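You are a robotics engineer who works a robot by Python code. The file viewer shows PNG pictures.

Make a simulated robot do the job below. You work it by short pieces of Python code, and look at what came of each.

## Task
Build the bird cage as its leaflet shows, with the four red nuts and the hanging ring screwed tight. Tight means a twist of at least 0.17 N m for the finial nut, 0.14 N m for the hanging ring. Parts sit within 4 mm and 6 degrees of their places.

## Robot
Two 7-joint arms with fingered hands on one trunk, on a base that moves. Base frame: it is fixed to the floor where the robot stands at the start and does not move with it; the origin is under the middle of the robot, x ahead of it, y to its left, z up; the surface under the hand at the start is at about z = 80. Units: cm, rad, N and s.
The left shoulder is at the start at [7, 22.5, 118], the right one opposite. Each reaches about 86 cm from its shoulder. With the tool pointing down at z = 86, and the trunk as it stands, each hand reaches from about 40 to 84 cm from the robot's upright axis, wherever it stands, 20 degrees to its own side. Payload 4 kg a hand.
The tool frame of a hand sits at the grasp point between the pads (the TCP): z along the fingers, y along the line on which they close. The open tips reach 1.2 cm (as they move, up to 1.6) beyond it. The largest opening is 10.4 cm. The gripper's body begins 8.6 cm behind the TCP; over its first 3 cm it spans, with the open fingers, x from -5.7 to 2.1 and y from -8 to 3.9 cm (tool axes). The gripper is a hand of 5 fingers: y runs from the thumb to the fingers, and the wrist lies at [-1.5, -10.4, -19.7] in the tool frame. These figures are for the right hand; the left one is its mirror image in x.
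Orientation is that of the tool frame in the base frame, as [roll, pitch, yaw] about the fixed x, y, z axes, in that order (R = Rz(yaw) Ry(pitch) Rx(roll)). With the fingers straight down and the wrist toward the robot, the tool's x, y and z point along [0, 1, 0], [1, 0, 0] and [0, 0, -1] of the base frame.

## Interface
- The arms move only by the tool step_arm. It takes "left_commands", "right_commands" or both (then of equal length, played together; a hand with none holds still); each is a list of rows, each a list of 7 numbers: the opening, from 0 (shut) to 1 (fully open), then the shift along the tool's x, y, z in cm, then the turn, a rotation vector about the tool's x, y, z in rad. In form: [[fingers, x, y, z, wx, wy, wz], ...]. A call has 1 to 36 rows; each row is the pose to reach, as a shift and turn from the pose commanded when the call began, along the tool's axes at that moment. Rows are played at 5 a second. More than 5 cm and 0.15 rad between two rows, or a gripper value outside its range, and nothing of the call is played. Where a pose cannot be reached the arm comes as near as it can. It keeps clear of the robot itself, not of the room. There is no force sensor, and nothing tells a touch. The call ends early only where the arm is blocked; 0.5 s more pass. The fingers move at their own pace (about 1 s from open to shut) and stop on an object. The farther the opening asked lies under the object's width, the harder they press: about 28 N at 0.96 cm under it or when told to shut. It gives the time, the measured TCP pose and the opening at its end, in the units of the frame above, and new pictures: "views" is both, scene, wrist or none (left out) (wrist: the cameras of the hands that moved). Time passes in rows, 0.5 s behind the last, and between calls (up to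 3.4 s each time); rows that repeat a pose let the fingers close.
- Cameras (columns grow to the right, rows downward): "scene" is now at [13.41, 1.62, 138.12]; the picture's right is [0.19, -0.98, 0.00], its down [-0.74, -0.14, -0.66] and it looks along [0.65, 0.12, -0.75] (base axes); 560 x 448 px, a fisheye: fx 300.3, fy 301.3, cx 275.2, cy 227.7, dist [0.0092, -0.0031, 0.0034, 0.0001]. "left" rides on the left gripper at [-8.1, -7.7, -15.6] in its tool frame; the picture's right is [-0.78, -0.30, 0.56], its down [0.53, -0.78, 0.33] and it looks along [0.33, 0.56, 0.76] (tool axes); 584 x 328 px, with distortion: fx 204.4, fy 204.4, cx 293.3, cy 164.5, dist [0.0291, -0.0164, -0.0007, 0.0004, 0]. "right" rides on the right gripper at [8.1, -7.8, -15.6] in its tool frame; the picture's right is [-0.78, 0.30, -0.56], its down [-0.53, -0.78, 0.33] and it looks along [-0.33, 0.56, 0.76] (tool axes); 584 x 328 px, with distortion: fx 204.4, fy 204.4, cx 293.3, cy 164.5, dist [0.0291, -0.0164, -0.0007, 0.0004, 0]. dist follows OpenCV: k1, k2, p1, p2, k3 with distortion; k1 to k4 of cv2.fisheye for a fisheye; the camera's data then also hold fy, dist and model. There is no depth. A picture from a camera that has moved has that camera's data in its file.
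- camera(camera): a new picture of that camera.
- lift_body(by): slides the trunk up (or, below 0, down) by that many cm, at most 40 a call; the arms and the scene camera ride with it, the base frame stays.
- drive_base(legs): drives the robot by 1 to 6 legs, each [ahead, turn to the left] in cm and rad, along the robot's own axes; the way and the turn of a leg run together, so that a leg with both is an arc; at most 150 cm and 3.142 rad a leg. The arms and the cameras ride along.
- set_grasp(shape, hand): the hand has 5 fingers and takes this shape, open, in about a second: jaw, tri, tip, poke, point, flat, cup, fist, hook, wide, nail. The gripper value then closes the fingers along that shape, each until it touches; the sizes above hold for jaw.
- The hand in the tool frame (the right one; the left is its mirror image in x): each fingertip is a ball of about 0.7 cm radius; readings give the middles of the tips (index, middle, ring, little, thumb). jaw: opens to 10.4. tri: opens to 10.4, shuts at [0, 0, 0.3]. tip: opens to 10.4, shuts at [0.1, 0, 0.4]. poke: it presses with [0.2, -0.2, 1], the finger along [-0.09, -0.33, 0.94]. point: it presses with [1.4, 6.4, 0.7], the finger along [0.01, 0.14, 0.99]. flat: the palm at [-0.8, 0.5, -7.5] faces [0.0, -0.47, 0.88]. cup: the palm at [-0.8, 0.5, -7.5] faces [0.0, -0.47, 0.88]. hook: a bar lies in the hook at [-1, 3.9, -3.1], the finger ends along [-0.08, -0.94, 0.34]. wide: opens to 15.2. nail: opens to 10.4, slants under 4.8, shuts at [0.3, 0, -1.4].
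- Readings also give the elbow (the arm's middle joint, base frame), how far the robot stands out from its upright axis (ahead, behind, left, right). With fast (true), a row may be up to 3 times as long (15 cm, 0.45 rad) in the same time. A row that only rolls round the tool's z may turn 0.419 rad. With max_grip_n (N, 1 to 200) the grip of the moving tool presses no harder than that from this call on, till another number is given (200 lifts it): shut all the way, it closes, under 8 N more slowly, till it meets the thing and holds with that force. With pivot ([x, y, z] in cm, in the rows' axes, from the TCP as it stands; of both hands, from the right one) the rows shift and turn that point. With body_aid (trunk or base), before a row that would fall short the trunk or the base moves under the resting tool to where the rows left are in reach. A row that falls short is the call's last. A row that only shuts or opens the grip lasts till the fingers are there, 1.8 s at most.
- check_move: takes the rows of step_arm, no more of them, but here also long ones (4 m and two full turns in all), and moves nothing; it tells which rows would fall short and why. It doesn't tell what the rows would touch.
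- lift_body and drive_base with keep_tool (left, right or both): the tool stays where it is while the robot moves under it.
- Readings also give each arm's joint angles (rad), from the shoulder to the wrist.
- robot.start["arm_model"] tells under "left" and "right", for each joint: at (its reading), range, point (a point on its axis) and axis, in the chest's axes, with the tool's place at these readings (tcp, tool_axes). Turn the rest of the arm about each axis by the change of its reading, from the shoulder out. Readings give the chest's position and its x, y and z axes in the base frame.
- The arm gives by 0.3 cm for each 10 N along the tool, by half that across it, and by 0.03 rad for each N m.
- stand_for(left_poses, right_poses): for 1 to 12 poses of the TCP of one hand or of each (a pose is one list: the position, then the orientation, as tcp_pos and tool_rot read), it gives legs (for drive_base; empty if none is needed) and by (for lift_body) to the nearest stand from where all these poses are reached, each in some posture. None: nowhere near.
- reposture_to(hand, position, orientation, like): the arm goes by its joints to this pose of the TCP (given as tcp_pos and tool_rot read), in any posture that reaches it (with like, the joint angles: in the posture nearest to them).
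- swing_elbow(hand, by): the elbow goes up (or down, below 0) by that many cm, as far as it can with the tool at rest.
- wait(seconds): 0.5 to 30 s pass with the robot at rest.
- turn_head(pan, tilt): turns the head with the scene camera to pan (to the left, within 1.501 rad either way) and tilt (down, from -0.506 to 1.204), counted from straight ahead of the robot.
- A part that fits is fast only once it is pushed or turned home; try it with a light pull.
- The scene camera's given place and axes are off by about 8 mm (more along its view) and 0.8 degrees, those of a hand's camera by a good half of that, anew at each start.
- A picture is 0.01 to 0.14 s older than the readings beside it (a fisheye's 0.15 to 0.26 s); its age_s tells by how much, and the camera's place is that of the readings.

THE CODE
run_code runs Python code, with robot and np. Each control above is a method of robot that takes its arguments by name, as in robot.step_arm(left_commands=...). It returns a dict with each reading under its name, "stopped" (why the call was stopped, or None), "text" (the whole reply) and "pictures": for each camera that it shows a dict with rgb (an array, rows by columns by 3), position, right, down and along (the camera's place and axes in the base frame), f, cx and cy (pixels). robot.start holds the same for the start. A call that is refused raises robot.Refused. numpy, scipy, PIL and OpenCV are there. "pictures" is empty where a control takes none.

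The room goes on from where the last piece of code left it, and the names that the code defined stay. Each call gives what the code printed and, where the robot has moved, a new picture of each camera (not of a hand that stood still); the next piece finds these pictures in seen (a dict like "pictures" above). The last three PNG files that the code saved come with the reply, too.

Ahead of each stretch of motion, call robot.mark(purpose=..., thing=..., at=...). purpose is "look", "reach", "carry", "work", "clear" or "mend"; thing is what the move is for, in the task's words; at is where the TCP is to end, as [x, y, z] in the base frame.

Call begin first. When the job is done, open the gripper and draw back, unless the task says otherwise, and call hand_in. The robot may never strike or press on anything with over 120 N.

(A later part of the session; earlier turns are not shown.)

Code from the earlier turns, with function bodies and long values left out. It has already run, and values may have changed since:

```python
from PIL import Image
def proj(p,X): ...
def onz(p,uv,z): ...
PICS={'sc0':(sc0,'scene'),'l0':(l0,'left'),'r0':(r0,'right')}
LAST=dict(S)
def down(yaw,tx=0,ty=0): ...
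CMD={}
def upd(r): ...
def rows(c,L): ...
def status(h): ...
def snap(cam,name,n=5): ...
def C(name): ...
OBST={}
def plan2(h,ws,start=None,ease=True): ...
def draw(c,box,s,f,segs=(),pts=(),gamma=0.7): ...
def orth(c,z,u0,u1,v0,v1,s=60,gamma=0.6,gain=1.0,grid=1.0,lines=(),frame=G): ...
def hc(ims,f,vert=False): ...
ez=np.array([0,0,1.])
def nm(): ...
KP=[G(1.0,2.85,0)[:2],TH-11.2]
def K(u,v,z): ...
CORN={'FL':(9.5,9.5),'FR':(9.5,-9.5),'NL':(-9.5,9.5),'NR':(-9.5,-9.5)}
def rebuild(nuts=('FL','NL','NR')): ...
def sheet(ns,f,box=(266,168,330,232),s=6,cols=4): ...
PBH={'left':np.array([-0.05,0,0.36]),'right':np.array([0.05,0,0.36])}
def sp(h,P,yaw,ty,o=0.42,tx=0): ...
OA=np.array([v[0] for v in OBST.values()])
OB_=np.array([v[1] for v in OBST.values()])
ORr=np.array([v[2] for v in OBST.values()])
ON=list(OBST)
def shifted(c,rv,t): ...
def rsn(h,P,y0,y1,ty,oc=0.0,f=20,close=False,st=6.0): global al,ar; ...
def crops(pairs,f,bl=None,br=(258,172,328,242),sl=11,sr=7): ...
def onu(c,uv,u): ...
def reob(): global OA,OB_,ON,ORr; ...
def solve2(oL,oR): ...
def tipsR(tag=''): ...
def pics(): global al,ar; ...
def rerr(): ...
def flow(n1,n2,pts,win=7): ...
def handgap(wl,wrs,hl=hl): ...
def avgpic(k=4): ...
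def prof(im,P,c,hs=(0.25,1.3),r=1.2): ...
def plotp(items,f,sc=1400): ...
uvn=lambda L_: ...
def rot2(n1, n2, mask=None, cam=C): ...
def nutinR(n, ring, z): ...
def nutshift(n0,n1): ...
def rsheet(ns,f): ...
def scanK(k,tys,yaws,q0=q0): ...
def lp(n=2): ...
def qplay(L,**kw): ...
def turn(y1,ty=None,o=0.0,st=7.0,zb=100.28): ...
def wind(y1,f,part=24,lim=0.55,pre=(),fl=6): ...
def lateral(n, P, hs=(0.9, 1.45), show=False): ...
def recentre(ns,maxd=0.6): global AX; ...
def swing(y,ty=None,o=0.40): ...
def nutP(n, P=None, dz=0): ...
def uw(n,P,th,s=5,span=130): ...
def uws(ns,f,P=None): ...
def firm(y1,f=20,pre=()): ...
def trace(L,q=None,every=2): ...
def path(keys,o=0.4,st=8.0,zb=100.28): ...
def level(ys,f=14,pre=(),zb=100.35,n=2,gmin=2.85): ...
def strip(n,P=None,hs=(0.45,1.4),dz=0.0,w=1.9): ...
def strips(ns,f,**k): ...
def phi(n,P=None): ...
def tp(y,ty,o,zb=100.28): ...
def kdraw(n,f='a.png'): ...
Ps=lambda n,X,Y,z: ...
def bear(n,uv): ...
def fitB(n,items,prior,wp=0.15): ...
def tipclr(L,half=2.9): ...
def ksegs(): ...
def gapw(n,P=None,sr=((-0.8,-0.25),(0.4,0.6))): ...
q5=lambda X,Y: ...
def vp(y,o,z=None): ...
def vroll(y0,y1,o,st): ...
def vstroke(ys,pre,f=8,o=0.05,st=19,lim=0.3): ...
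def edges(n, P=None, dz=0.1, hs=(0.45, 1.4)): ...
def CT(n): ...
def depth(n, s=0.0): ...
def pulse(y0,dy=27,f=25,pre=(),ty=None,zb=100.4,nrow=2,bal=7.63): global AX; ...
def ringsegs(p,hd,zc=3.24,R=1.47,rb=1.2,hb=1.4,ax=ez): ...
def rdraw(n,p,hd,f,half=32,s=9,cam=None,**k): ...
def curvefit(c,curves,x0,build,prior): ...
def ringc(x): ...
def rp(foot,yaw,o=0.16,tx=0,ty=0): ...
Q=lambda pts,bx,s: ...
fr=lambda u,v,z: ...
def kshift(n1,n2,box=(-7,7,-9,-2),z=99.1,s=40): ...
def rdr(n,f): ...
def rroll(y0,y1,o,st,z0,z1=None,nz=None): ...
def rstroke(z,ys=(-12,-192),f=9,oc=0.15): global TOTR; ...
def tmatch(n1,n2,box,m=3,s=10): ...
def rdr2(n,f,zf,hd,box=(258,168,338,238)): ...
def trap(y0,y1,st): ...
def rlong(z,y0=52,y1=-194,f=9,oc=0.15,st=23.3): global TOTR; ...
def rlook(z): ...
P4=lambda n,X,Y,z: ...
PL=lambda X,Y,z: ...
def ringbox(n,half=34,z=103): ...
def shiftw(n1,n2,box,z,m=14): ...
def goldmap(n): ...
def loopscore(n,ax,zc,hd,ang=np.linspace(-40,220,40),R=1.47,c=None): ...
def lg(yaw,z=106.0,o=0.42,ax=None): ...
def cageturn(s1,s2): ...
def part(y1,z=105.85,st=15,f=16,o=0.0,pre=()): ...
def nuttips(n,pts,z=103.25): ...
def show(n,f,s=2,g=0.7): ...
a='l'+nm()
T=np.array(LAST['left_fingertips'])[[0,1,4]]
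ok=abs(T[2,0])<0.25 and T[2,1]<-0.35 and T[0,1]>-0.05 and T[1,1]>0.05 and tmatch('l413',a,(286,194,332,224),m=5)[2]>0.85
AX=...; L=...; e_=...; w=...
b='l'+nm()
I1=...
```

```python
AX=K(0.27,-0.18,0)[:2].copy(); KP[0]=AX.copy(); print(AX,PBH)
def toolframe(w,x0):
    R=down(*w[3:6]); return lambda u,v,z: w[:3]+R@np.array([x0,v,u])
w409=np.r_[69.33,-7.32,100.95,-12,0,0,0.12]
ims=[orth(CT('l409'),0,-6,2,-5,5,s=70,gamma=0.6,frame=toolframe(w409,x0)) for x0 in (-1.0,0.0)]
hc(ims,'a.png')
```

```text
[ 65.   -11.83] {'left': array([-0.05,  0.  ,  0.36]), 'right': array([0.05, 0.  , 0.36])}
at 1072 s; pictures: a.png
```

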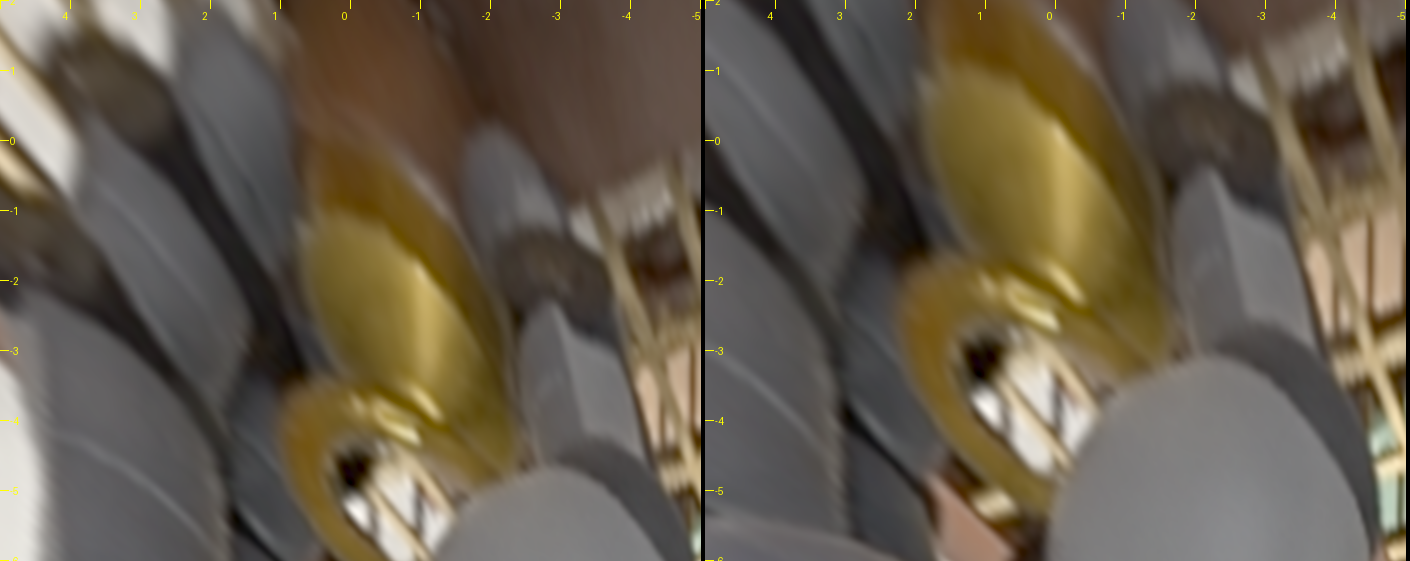

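```python
def ontool(n,w,uv,x0):
    c=CT(n); R=down(*w[3:6]); P=onz(c,np.array(uv)-0.5,90.0); o=R.T@(np.array(c['position'])-w[:3]); d=R.T@(P-np.array(c['position'])); return (o+d*(x0-o[0])/d[0]).round(2)
w413=np.r_[69.4,-6.86,105.85,-120,0,0,0]
for x0 in (-1.4,-1.7,-2.0):
    print(x0,'DIP',ontool('l409',w409,(297.9,173.1),x0),ontool('l413',w413,(299.7,183.5),x0),'PIP',ontool('l409',w409,(281.6,155.6),x0-0.3),ontool('l413',w413,(282.5,165.4),x0-0.3),'IP',ontool('l409',w409,(305.7,225.6),x0+1))
def totool(n,w,X): return proj(CT(n),(w[:3]+down(*w[3:6])@np.array(X))[None])[0].round(1)
print(totool('l409',w409,(-0.86,1.5,0.42)),totool('l409',w409,(-0.03,-1.73,0.31)))
sheet(['s412','s413','s420'],'a.png',box=(235,170,345,250),s=6,cols=3)
print([k for k in PICS if k[0]=='r'][-30:])
```

```text
-1.4 DIP [-1.4   2.48 -0.41] [-1.4   1.14 -0.88] PIP [-1.7   3.19 -3.06] [-1.7   1.91 -3.5 ] IP [-0.4  -2.38 -0.54]
-1.7 DIP [-1.7   2.02 -1.11] [-1.7   0.74 -1.55] PIP [-2.    2.67 -3.66] [-2.    1.46 -4.08] IP [-0.7  -2.58 -1.14]
-2.0 DIP [-2.    1.56 -1.8 ] [-2.    0.34 -2.23] PIP [-2.3   2.16 -4.27] [-2.3   1.01 -4.66] IP [-1.   -2.79 -1.74]
[300.8 186.2] [304.4 221. ]
['r60', 'r76', 'r119', 'r120', 'r122', 'r132', 'r191', 'r247', 'r249', 'r251', 'r253', 'r260', 'r262', 'r264', 'r266', 'r268', 'r270', 'r272', 'r274', 'r276', 'r278', 'r280', 'r282', 'r284', 'r286', 'r288', 'r290', 'r292', 'r296', 'r405']
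at 1072 s; pictures: a.png
```

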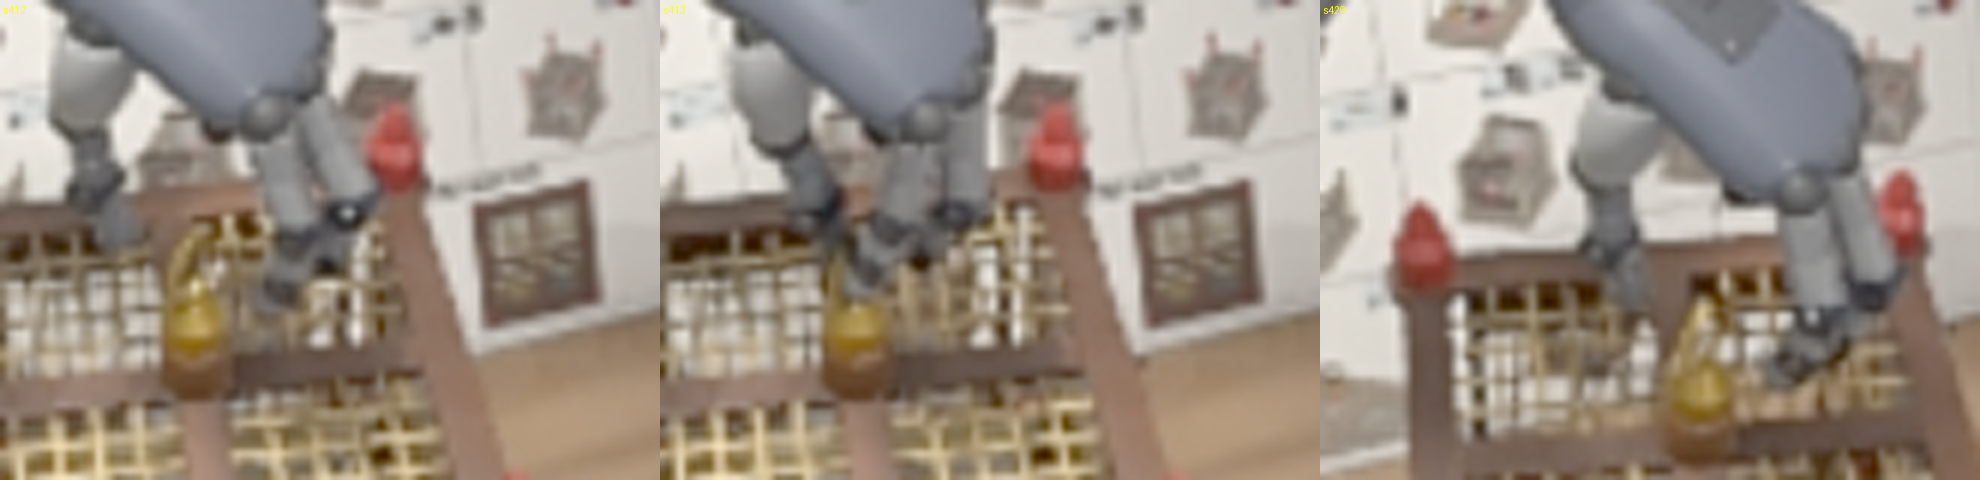

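```python
HD=155.0; ZL=104.8
def loopobs():
    u=np.array([np.cos(np.radians(HD)),np.sin(np.radians(HD)),0]); t=np.linspace(0,2*np.pi,13); Pp=[np.r_[AX,ZL]+1.47*(np.cos(x)*u+np.sin(x)*ez) for x in t]
    return {'loop%d'%i:(Pp[i],Pp[i+1],0.27) for i in range(12)}
def reob2():
    global OA,OB_,ORr,ON
    rebuild(nuts=('FL','NL','NR','FR'))
    for k in [k for k in OBST if k.startswith('ring')]: OBST.pop(k)
    OBST.update(loopobs()); OBST['collar']=(np.r_[AX,101],np.r_[AX,101.9],1.25)
    OA=np.array([v[0] for v in OBST.values()]); OB_=np.array([v[1] for v in OBST.values()]); ORr=np.array([v[2] for v in OBST.values()]); ON=list(OBST)
reob2(); print([k for k in ON if not any(k.startswith(s) for s in ('roof','tube','disc','nut','wall','loop'))])
def xp(yaw,ty=72,o=0.42,D=1.06,Y=0.36,dz=-0.15):
    y=np.array([np.cos(np.radians(yaw)),np.sin(np.radians(yaw))]); f=np.array([-y[1],y[0]])
    return sp('left',np.r_[AX+D*f-Y*y,ZL+dz],yaw,ty,o)
e_=xp(-153); print(e_)
w0=CMD['left'].copy(); w0[6]=1.0
m1=xp(-143,48,0.5,D=0.3,dz=3.8); m2=xp(-152,68,0.44,D=0.6,dz=2.0)
LP=plan2('left',[dict(p=m1[:3],R=down(*m1[3:6]),o=0.5,w=7.8),dict(p=m2[:3],R=down(*m2[3:6]),o=0.44,w=7.5),dict(p=e_[:3],R=down(*e_[3:6]),o=0.42,v=0.8)],start=w0)
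print(len(LP)); q=trace(LP,every=1); print(tipclr(LP)); print(robot.check_move(left_commands=rows(CMD['left'],LP))['text'][:600])
```

```text
['leaf_0.00', 'leaf_0.03', 'leaf_0.07', 'leaf_0.10', 'leaf_0.14', 'leaf_0.17', 'leaf_0.21', 'leaf_0.24', 'leaf_0.28', 'leaf_0.31', 'leaf_0.34', 'leaf_0.38', 'leaf_0.41', 'leaf_0.45', 'leaf_0.48', 'leaf_0.52', 'leaf_0.55', 'leaf_0.59', 'leaf_0.62', 'leaf_0.66', 'leaf_0.69', 'leaf_0.72', 'leaf_0.76', 'leaf_0.79', 'leaf_0.83', 'leaf_0.86', 'leaf_0.90', 'leaf_0.93', 'leaf_0.97', 'leaf_1.00', 'boss', 'collar']
[  65.65  -12.31  104.81 -153.      0.     72.      0.42]
13
[-123.   -1.    7.] [ 1.42  0.62 -1.42  1.52  1.95 -1.17 -1.08] dq 0.08 mg 0.84 e 0.00 clr 4.7 loop2 elb [ 57.  26. 127.]
[-126.   -2.   14.] [ 1.36  0.66 -1.35  1.6   1.89 -1.13 -1.16] dq 0.08 mg 0.88 e 0.00 clr 4.8 loop2 elb [ 56.  27. 125.]
[-129.   -3.   20.] [ 1.29  0.7  -1.29  1.66  1.85 -1.08 -1.25] dq 0.09 mg 0.86 e 0.00 clr 4.7 loop1 elb [ 56.  29. 124.]
[-132.   -3.   27.] [ 1.23  0.73 -1.23  1.71  1.81 -1.04 -1.35] dq 0.11 mg 0.80 e 0.00 clr 4.6 loop1 elb [ 55.  30. 123.]
[-135.   -2.   34.] [ 1.16  0.76 -1.17  1.76  1.8  -0.99 -1.48] dq 0.12 mg 0.76 e 0.00 clr 4.4 loop1 elb [ 54.  31. 121.]
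[-139.   -2.   41.] [ 1.08  0.79 -1.11  1.79  1.79 -0.95 -1.62] dq 0.14 mg 0.73 e 0.00 clr 4.2 loop1 elb [ 53.  32. 120.]
[-142.   -1.   48.] [ 0.99  0.8  -1.03  1.8   1.81 -0.91 -1.78] dq 0.16 mg 0.71 e 0.00 clr 3.9 loop1 elb [ 52.  33. 118.]
[-145.   -1.   54.] [ 0.88  0.8  -0.95  1.8   1.85 -0.89 -1.97] dq 0.19 mg 0.71 e 0.00 clr 3.4 loop1 elb [ 50.  33. 116.]
[-148.   -1.   61.] [ 0.75  0.77 -0.83  1.77  1.9  -0.9  -2.18] dq 0.21 mg 0.74 e 0.00 clr 2.8 loop1 elb [ 49.  33. 114.]
[-151.   -0.   66.] [ 0.64  0.72 -0.71  1.74  1.92 -0.96 -2.34] dq 0.16 mg 0.66 e 0.00 clr 2.2 loop0 elb [ 47.  32. 111.]
[-152.   -0.   69.] [ 0.56  0.66 -0.61  1.7   1.91 -1.02 -2.44] dq 0.10 mg 0.57 e 0.00 clr 1.7 loop0 elb [ 46.  31. 109.]
[-153.   -0.   71.] [ 0.51  0.6  -0.53  1.68  1.87 -1.07 -2.47] dq 0.07 mg 0.53 e 0.00 clr 1.4 loop0 elb [ 45.  30. 107.]
[-153.    0.   72.] [ 0.47  0.54 -0.47  1.66  1.84 -1.12 -2.52] dq 0.06 mg 0.48 e 0.00 clr 1.2 loop0 elb [ 44.  29. 106.]
['2.5loop2', '2.5loop2', '2.6loop3', '2.6loop2', '2.6loop2', '2.5loop2', '2.4loop2', '2.1loop2', '1.8loop2', '1.6loop1', '1.5loop1', '1.4loop5', '1.3loop5']
every row is in reach
left fingertips at the last pose, as now bent (base frame): [[62.7, -14.0, 103.8], [63.0, -14.5, 105.5], [64.2, -8.1, 108.9], [64.2, -7.8, 110.1], [68.7, -11.2, 104.7]]
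at 1072 s; pictures: scene
```

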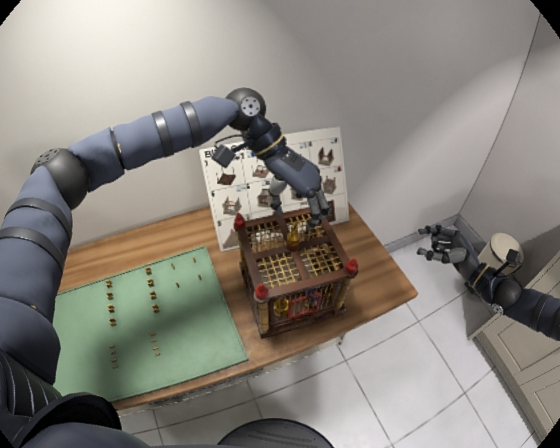

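```python
robot.mark(purpose='reach',thing='hanging ring (side grip on its loop to tighten it)',at=[float(v) for v in e_[:3]])
upd(robot.set_grasp(shape='tip',hand='left')); CMD['left'][6]=1.0
qplay(LP); status('left')
a='l'+nm(); snap('left',a,12); snap('scene','s'+a[1:],3); print(a,LAST['left_fingertips'],CT(a)['position'])
def strip2(n,z0=98.5,z1=107.5,half=4.5,s=100,lines=True,gamma=0.6):
    c=CT(n); d=AX-np.array(c['position'])[:2]; d/=np.linalg.norm(d); l=np.array([-d[1],d[0]])
    fr=lambda u,v,z:np.r_[AX+v*l,u]
    return orth(c,0,z0,z1,-half,half,s=s,gamma=gamma,frame=fr)
strip2(a).save('a.png')
rdr2(a,'b.png',101.52,HD,box=ringbox(a,half=44,z=103))
```

```text
left t 1075.9 cmd [  65.65  -12.31  104.81 -153.      0.     72.      0.42] | err [ 0.09 -0.09 -0.1 ] rot [0.22 0.02 0.11] open 4.39 q [ 0.77  0.81 -1.03  1.65  2.29 -0.78 -2.74] elb [48.59, 33.76, 114.45]
l424 [[0.02, 2.91, 0.4], [0.85, -0.4, -4.69], [2.54, -0.7, -5.6], [3.67, -0.78, -6.17], [-0.08, -2.96, 0.26]] [ 64.52   6.69 102.06]
at 1076 s; pictures: scene, left, a.png, b.png
```

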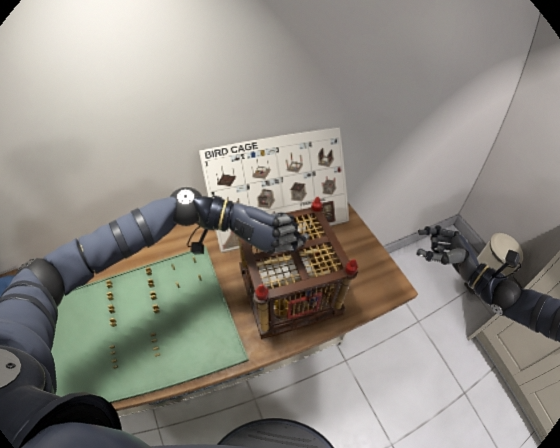

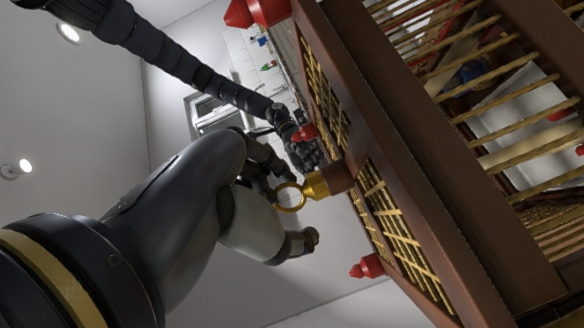

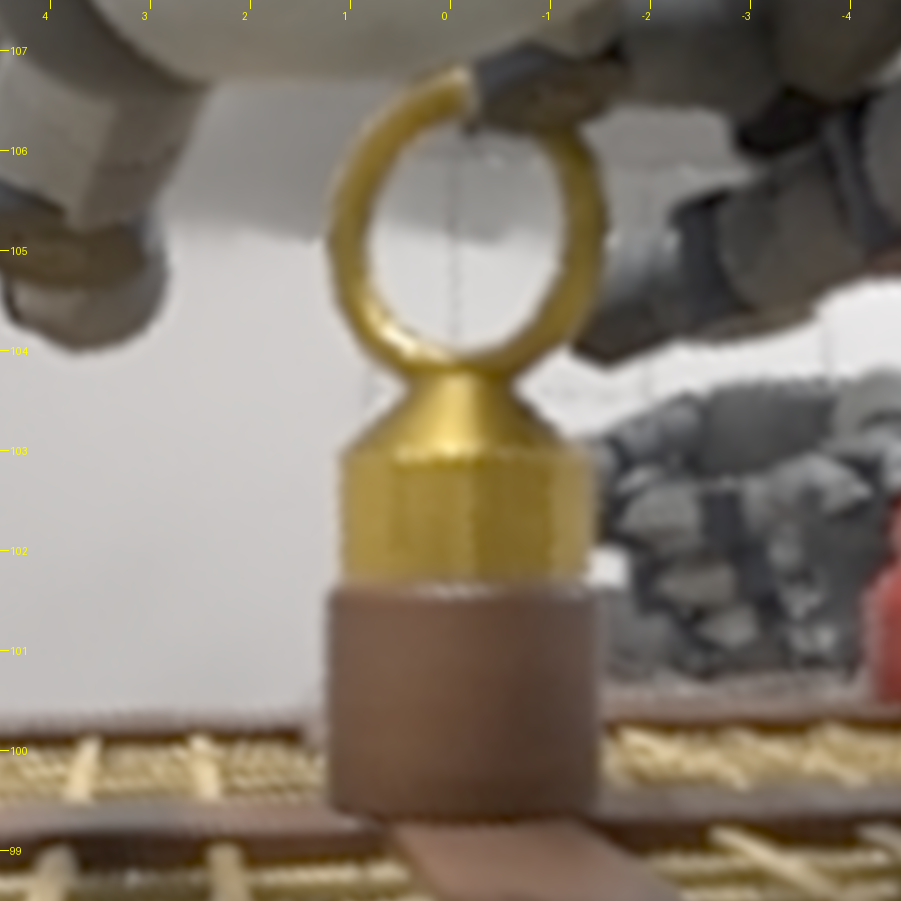

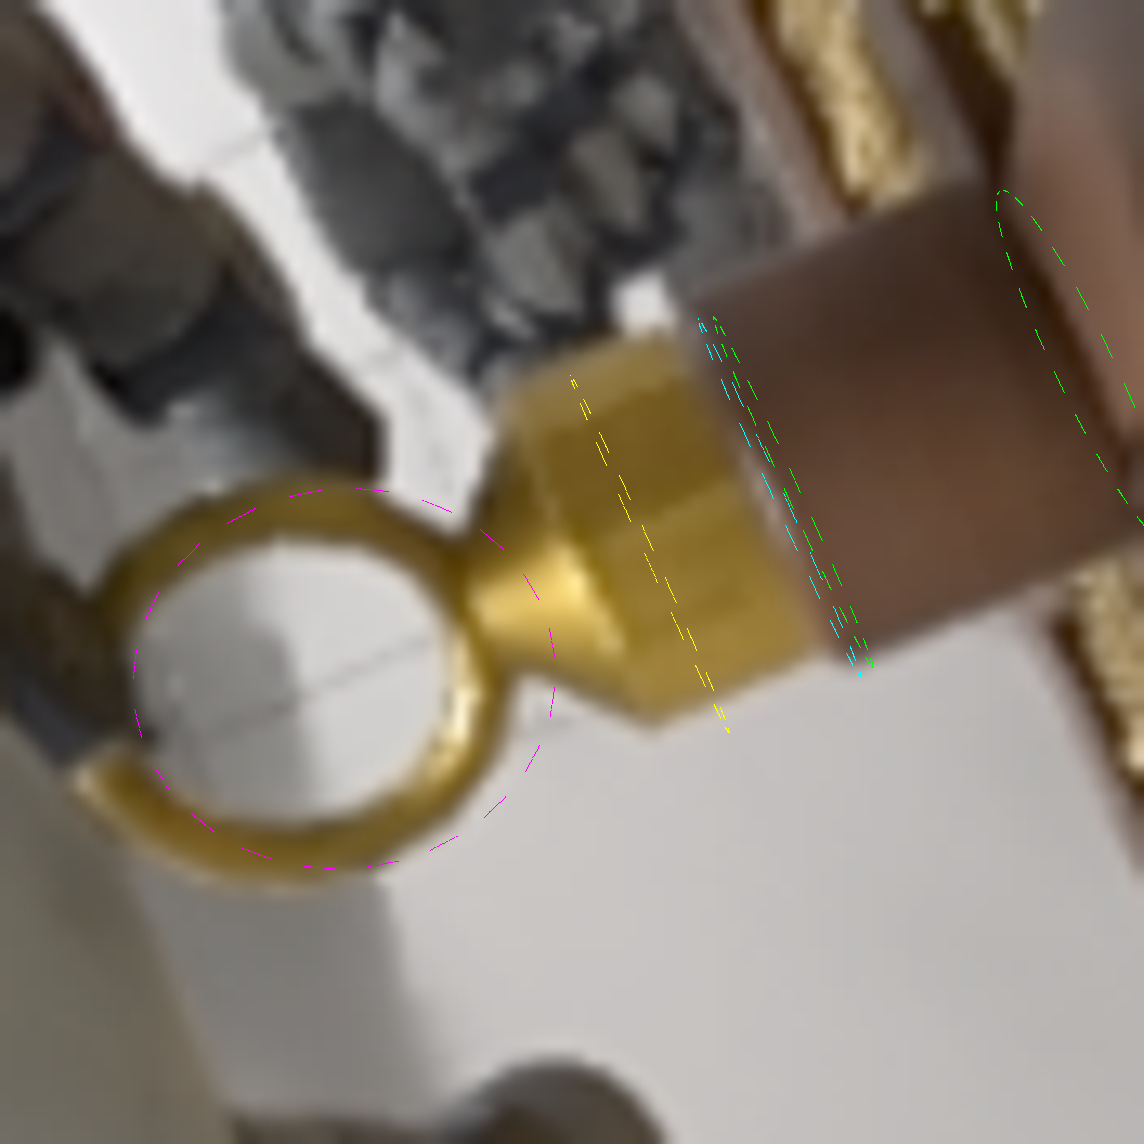

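```python
AX=np.array([64.87,-11.83]); KP[0]=AX.copy(); HD=151.0; ZL=105.2; reob2()
g=lambda o,yaw=-157:xp(yaw,72,o,D=1.0,Y=0.34,dz=-0.2)
robot.mark(purpose='work',thing='hanging ring (twist it tight by its loop)',at=[float(v) for v in g(0)[:3]])
qplay([g(0.33),g(0.27)]); a='l'+nm(); snap('left',a,8); print(a,np.array(LAST['left_fingertips'])[[0,4]].tolist()); XO=a
qplay([g(0.05),g(0.05),g(0.05)],max_grip_n=8); b='l'+nm(); snap('left',b,8); snap('scene','s'+b[1:],3); print(b,np.array(LAST['left_fingertips'])[[0,4]].tolist(),LAST['left_opening'],cageturn('s424','s'+b[1:]))
hc([strip2(n,z0=100.5,z1=108,half=4,s=90) for n in (a,b)],'a.png')
```

```text
l425 [[0.0, 1.86, 0.39], [-0.04, -1.86, 0.31]]
l426 [[-0.21, 0.7, 0.23], [-0.13, -1.33, 0.26]] 1.37 (3, array([0.36, 0.01]), -1.1)
at 1079 s; pictures: scene, left, a.png
```

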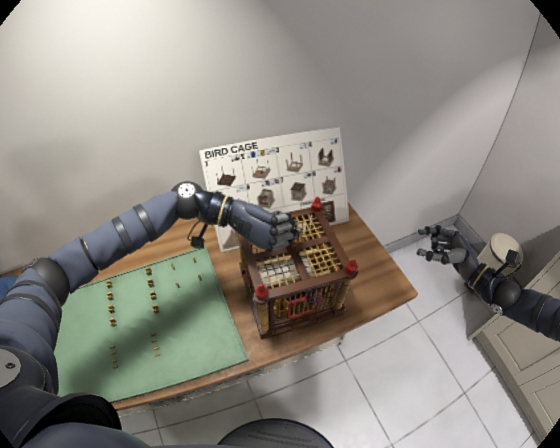

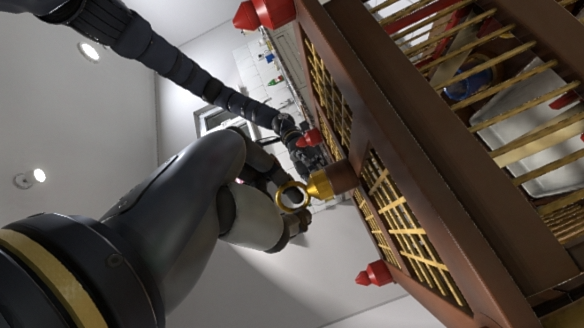

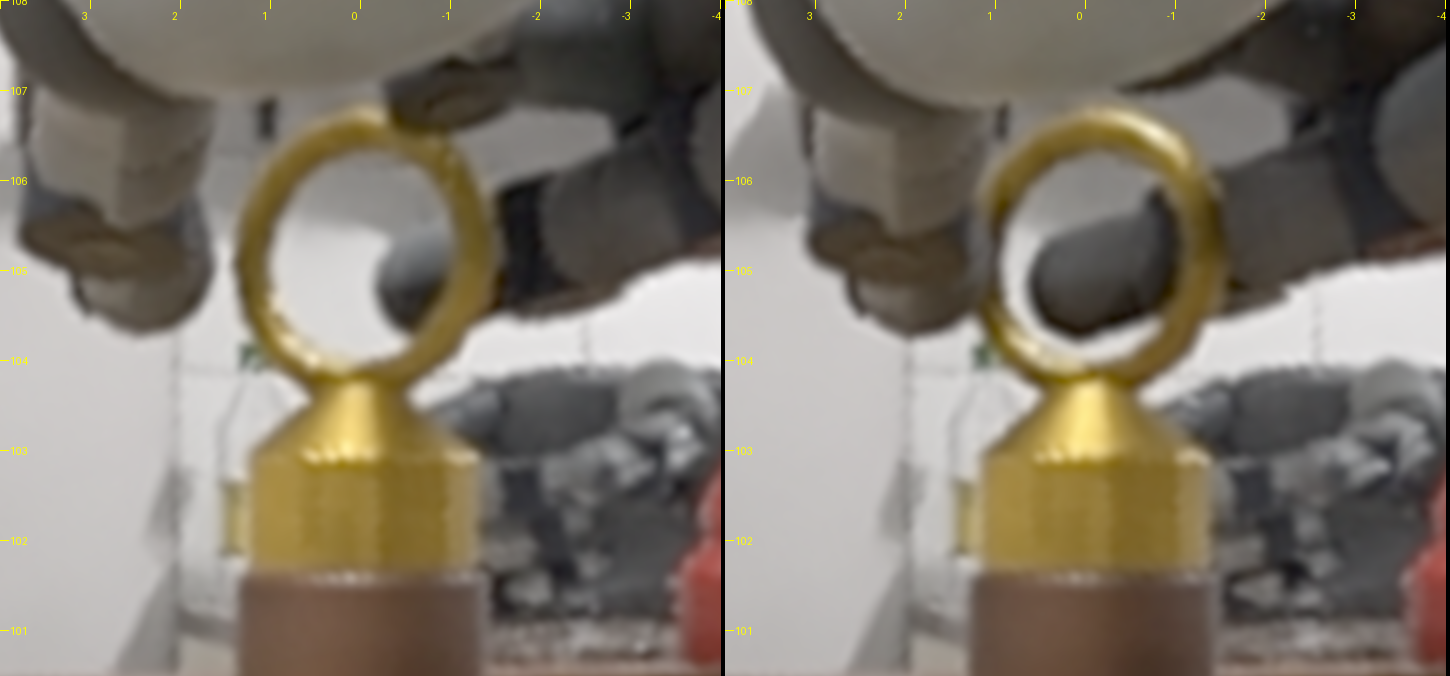

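```python
n='l426'
I=draw(CT(n),(200,0,450,320),4,'a.png',ksegs()+[(K(*CORN[k],103.25),K(*CORN[k],104.0),'yellow') for k in CORN],[(K(*CORN[k],103.25),k) for k in CORN],gamma=0.6)
w=CMD['left']; R=down(*w[3:6]); T=np.array(LAST['left_fingertips'])
draw(CT(n),(245,150,345,260),9,'b.png',[],[(w[:3]+R@T[i],'t%d'%i) for i in (0,1,4)],gamma=0.5)
print(CORN)
```

```text
{'FL': (9.5, 9.5), 'FR': (9.5, -9.5), 'NL': (-9.5, 9.5), 'NR': (-9.5, -9.5)}
at 1079 s; pictures: a.png, b.png
```

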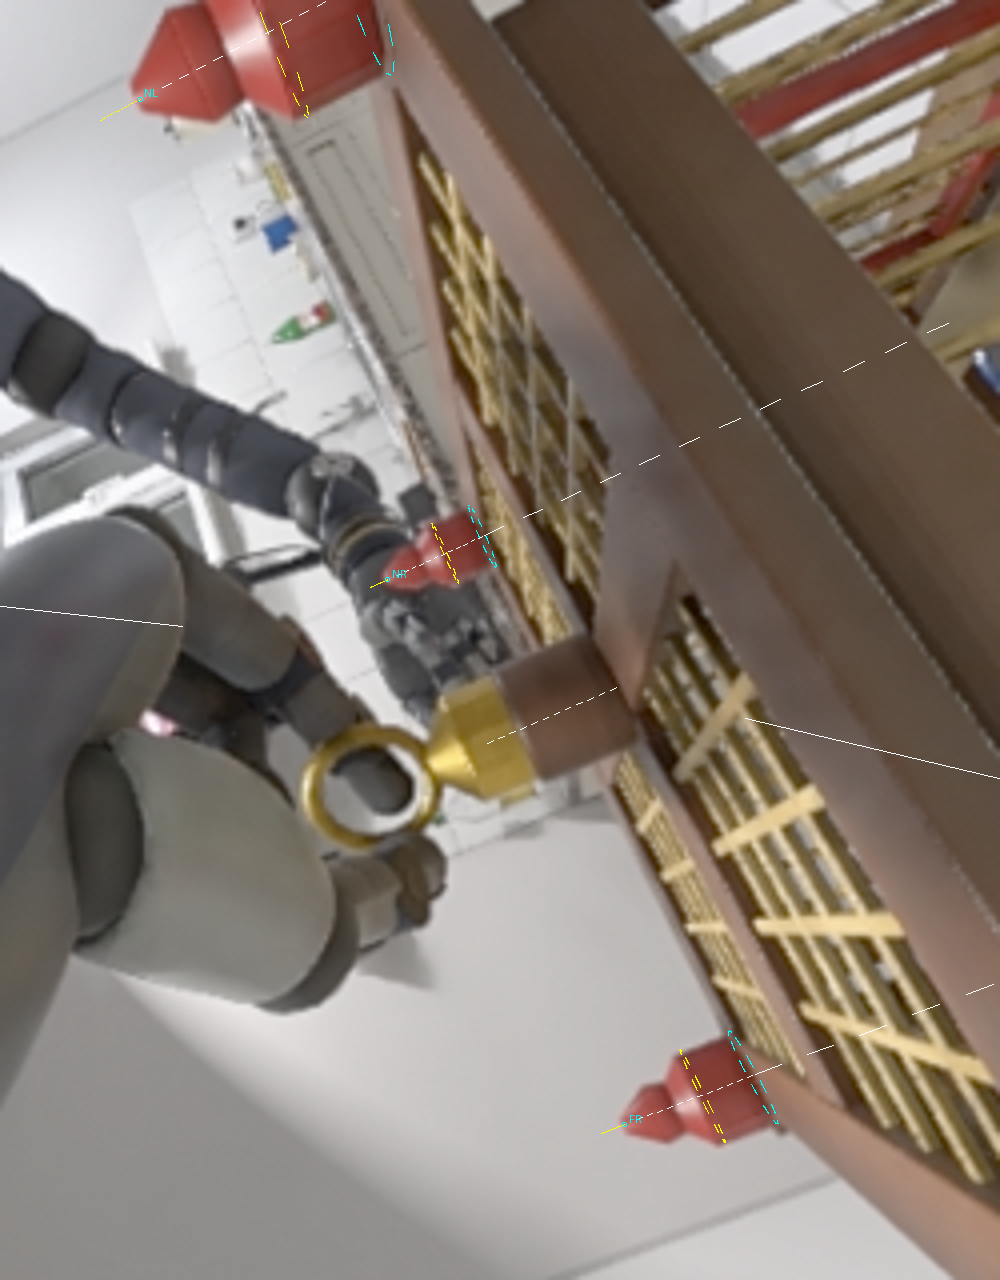

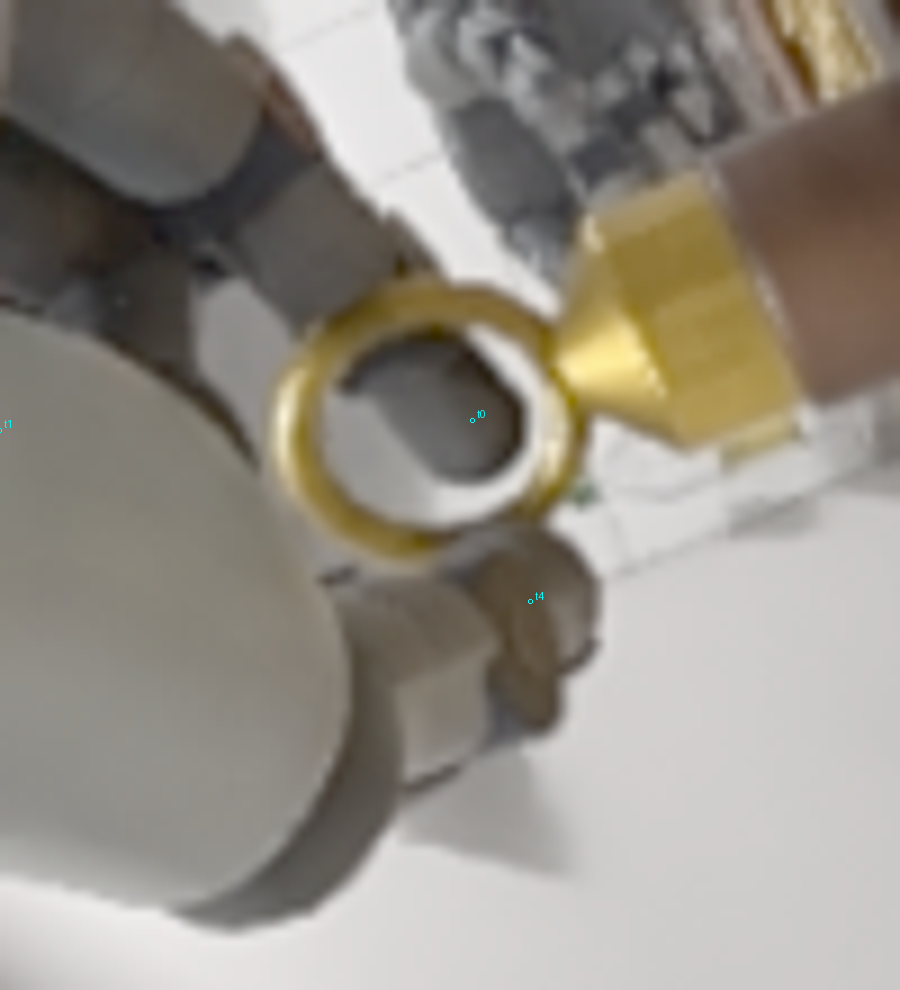

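```python
def pnp(n,ref='l425'):
    # cage shift and turn from three nut tips, tracked against the reference picture
    rr=[]
    for k in ('NL','NR','FR'):
        X=K(*CORN[k],101.6); u0=proj(CT(ref),X[None])[0]; u1=proj(CT(n),X[None])[0]; h=10 if k!='NL' else 13
        bx=lambda u,m=0:(int(round(u[0]))-h-m,int(round(u[1]))-h-m,int(round(u[0]))+h+m,int(round(u[1]))+h+m)
        red=lambda im:np.clip((im[...,0]-im[...,1]*0.5-im[...,2]*0.5)/(im.sum(-1)/3+15)-0.55,0,0.4).astype(np.float32)
        b=bx(u1,14); b=(max(b[0],0),max(b[1],0),b[2],min(b[3],328)); M=red(PICS[n][0]['rgb'][b[1]:b[3],b[0]:b[2]].astype(float)); yy,xx=np.mgrid[b[1]:b[3],b[0]:b[2]]
        c_=np.array([(M*xx).sum(),(M*yy).sum()])/M.sum(); P=np.array(CT(n)['position']); Q=onz(CT(n),c_,101.0); d=(Q-P)[:2]*np.sign((X-P)[:2]@(Q-P)[:2]); e=(X-P)[:2]
        rr.append(round(float(np.cross(np.r_[e,0],np.r_[d/np.linalg.norm(d),0])[2]),2))
    return rr
print([(n,pnp(n)) for n in ('l424','l425','l426')])
AX=AX+np.array([-0.1,0.0])
qplay([g(0,y) for y in (-157.5,-160,-163,-166,-168,-168)],max_grip_n=13); status('left')
b='l'+nm(); snap('left',b,8); snap('scene','s'+b[1:],3); print(b,np.array(LAST['left_fingertips'])[[0,4]].tolist(),LAST['left_opening'],pnp(b))
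print([tmatch('s426','s'+b[1:],bx,m=8) for bx in ((252,283,270,303),(343,257,361,277),(308,197,326,212),(190,243,214,262),(335,205,352,228))])
hc([strip2(n,z0=100.5,z1=108,half=3.2,s=90) for n in ('l425','l426',b)],'a.png')
```

```text
[('l424', [0.23, 0.07, 0.1]), ('l425', [0.18, 0.16, 0.18]), ('l426', [0.15, 0.02, 0.06])]
left t 1080.3 cmd [  65.24  -12.42  105.16 -168.      0.     72.      0.  ] | err [ 0.29 -0.02  0.03] rot [ 0.17 -0.08  0.49] open 1.43 q [ 0.83  0.69 -0.96  1.44  2.31 -1.16 -2.84] elb [50.33, 30.45, 114.05]
l427 [[-0.24, 0.77, 0.19], [-0.19, -1.35, 0.18]] 1.43 [-0.2, 0.17, -0.1]
[array([-0.2 , -0.1 ,  0.95]), array([0., 0., 1.]), array([0., 0., 1.]), array([-0.2 ,  0.  ,  0.54]), array([0., 0., 1.])]
at 1080 s; pictures: scene, left, a.png
```

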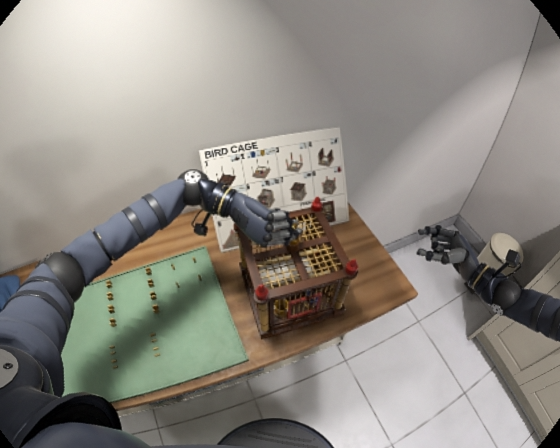

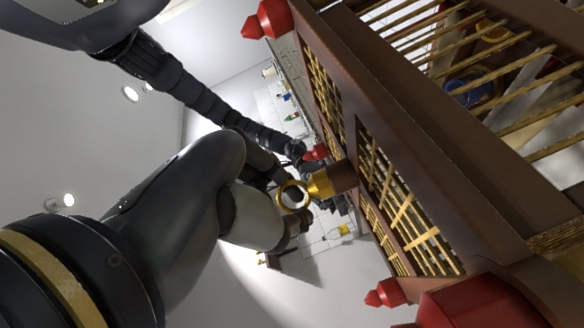

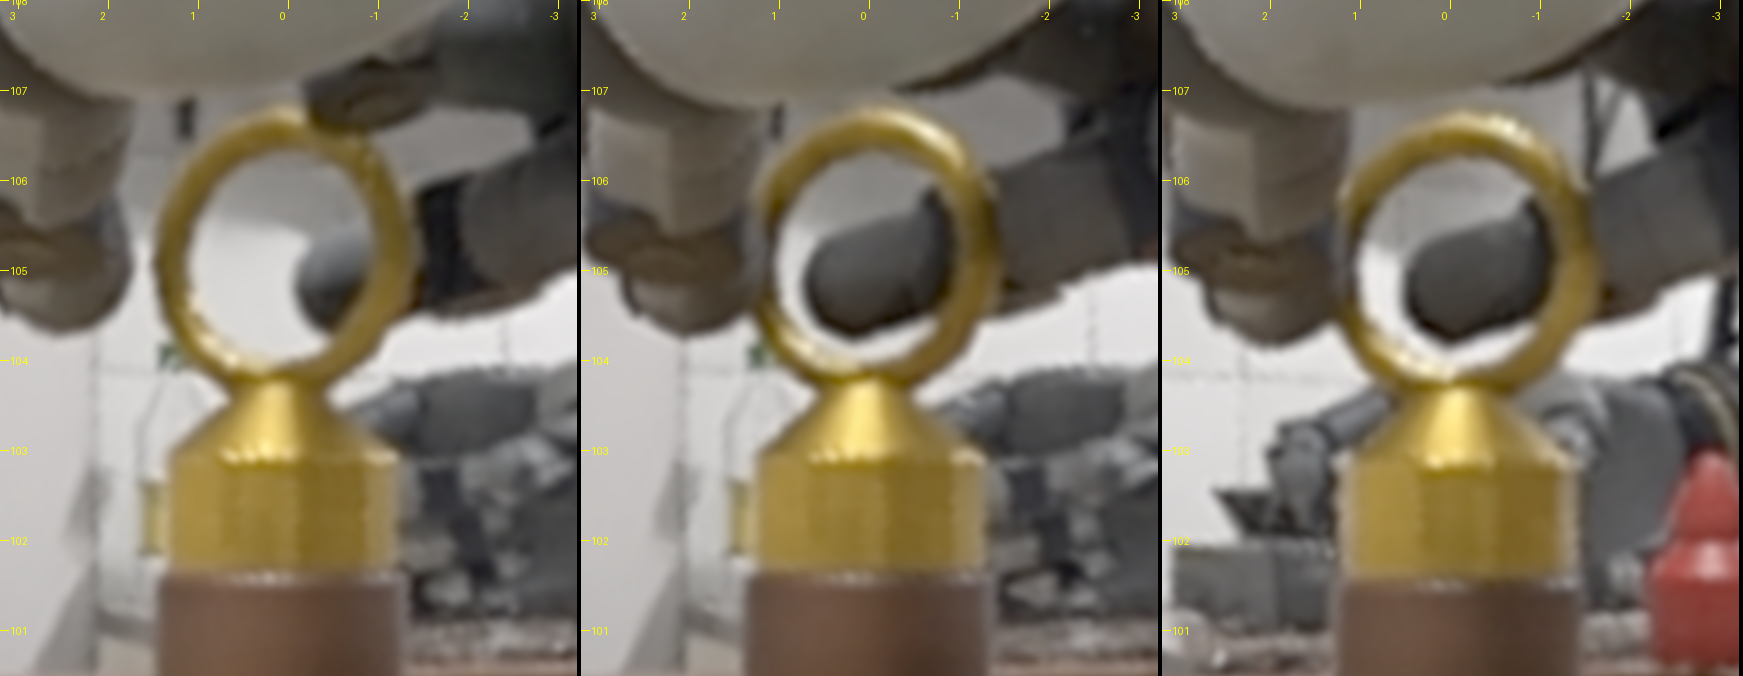

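```python
qplay([g(0,y) for y in (-169,-170.5,-171,-171)],max_grip_n=17); status('left')
b='l'+nm(); snap('left',b,8); snap('scene','s'+b[1:],3); print(b,np.array(LAST['left_fingertips'])[[0,4]].tolist(),LAST['left_opening'],pnp(b))
print([tmatch('s426','s'+b[1:],bx,m=8) for bx in ((252,283,270,303),(343,257,361,277),(308,197,326,212),(335,205,352,228))])
hc([strip2(n,z0=100.5,z1=108,half=3.2,s=90) for n in ('l426','l427',b)],'a.png')
```

```text
left t 1081.1 cmd [  65.21  -12.44  105.16 -171.      0.     72.      0.  ] | err [ 0.3  -0.17 -0.12] rot [0.14 0.05 1.16] open 1.35 q [ 0.84  0.67 -0.96  1.39  2.31 -1.22 -2.86] elb [50.86, 29.38, 113.75]
l428 [[-0.1, 0.79, 0.14], [-0.26, -1.41, 0.29]] 1.35 [-0.27, 0.24, 0.32]
[array([-0.3 , -0.2 ,  0.93]), array([-0.1 ,  0.  ,  0.99]), array([ 0. , -0.1,  1. ]), array([0., 0., 1.])]
at 1081 s; pictures: scene, a.png
```

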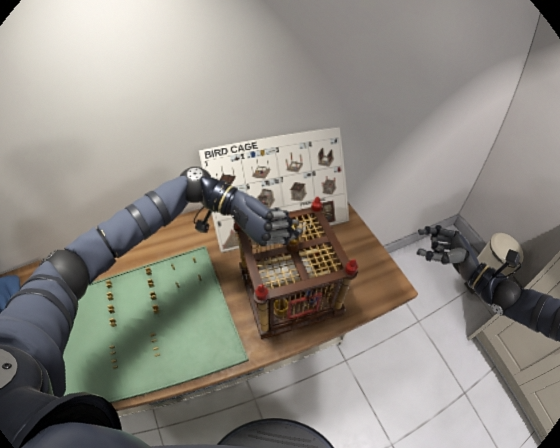

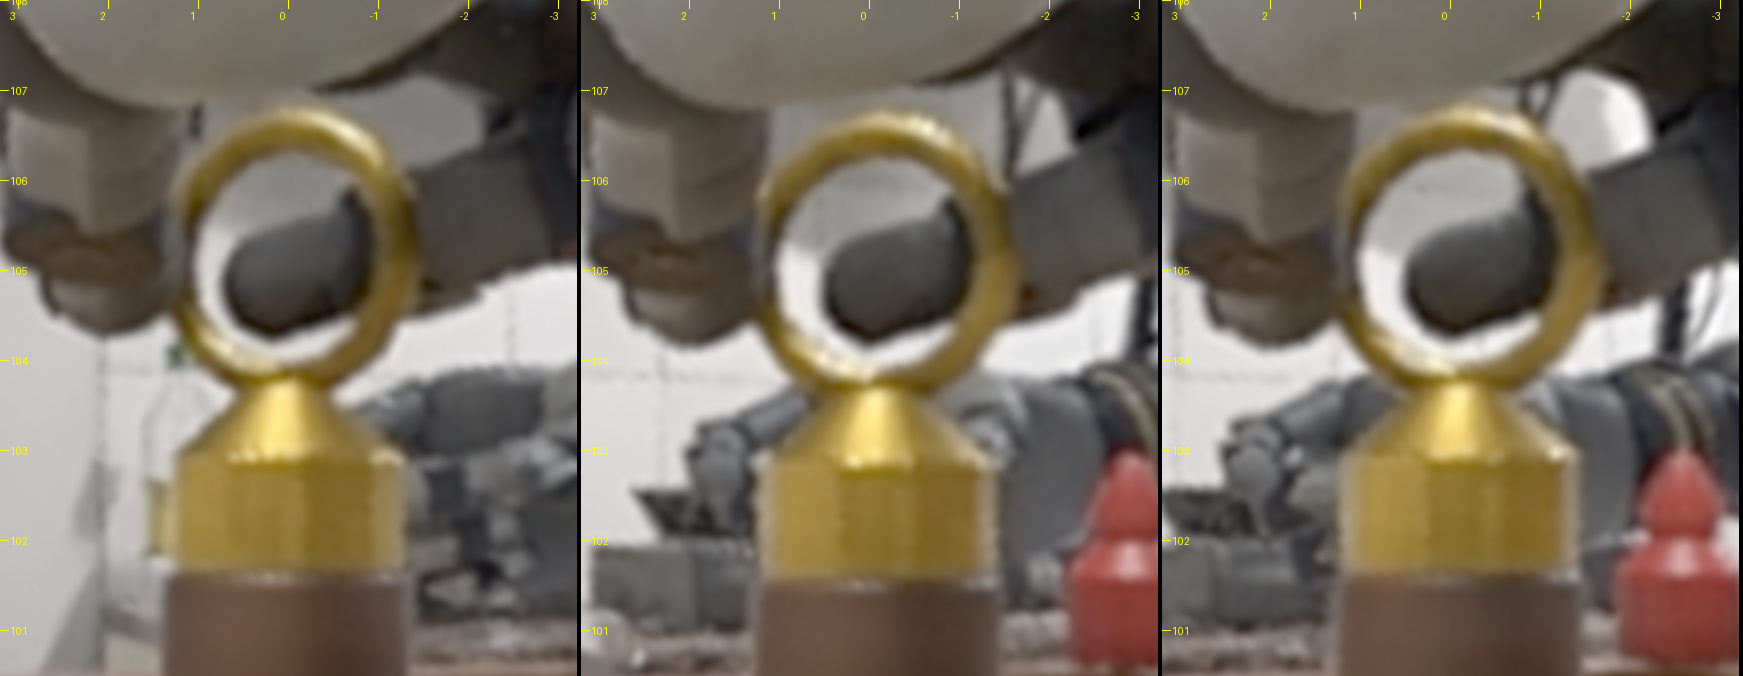

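```python
robot.mark(purpose='clear',thing='hanging ring',at=[60.0,2.0,114.0])
qplay([g(0.25,-171),g(0.45,-170)]); status('left')
b='l'+nm(); snap('left',b,12); snap('scene','s'+b[1:],3); print(b,np.array(LAST['left_fingertips'])[[0,4]].tolist(),pnp(b))
hc([strip2(n,z0=99,z1=108,half=3.2,s=90) for n in ('l425',b)],'a.png')
def crop(n,box,s,g_=0.6): return Image.fromarray((255*(PICS[n][0]['rgb']/255.)**g_).astype(np.uint8)).crop(box).resize(((box[2]-box[0])*s,(box[3]-box[1])*s),Image.BICUBIC)
hc([crop(n,(350,0,584,260),4) for n in ('l424',b)],'b.png')
```

```text
left t 1082.8 cmd [  65.22  -12.43  105.16 -170.      0.     72.      0.45] | err [-0.13 -0.1  -0.05] rot [ 0.21 -0.01 -0.13] open 4.43 q [ 0.84  0.67 -0.96  1.4   2.31 -1.22 -2.85] elb [50.63, 29.58, 113.86]
l429 [[-0.04, 3.02, 0.47], [0.01, -3.11, 0.32]] [-0.07, 0.45, 0.33]
at 1083 s; pictures: scene, left, a.png, b.png
```

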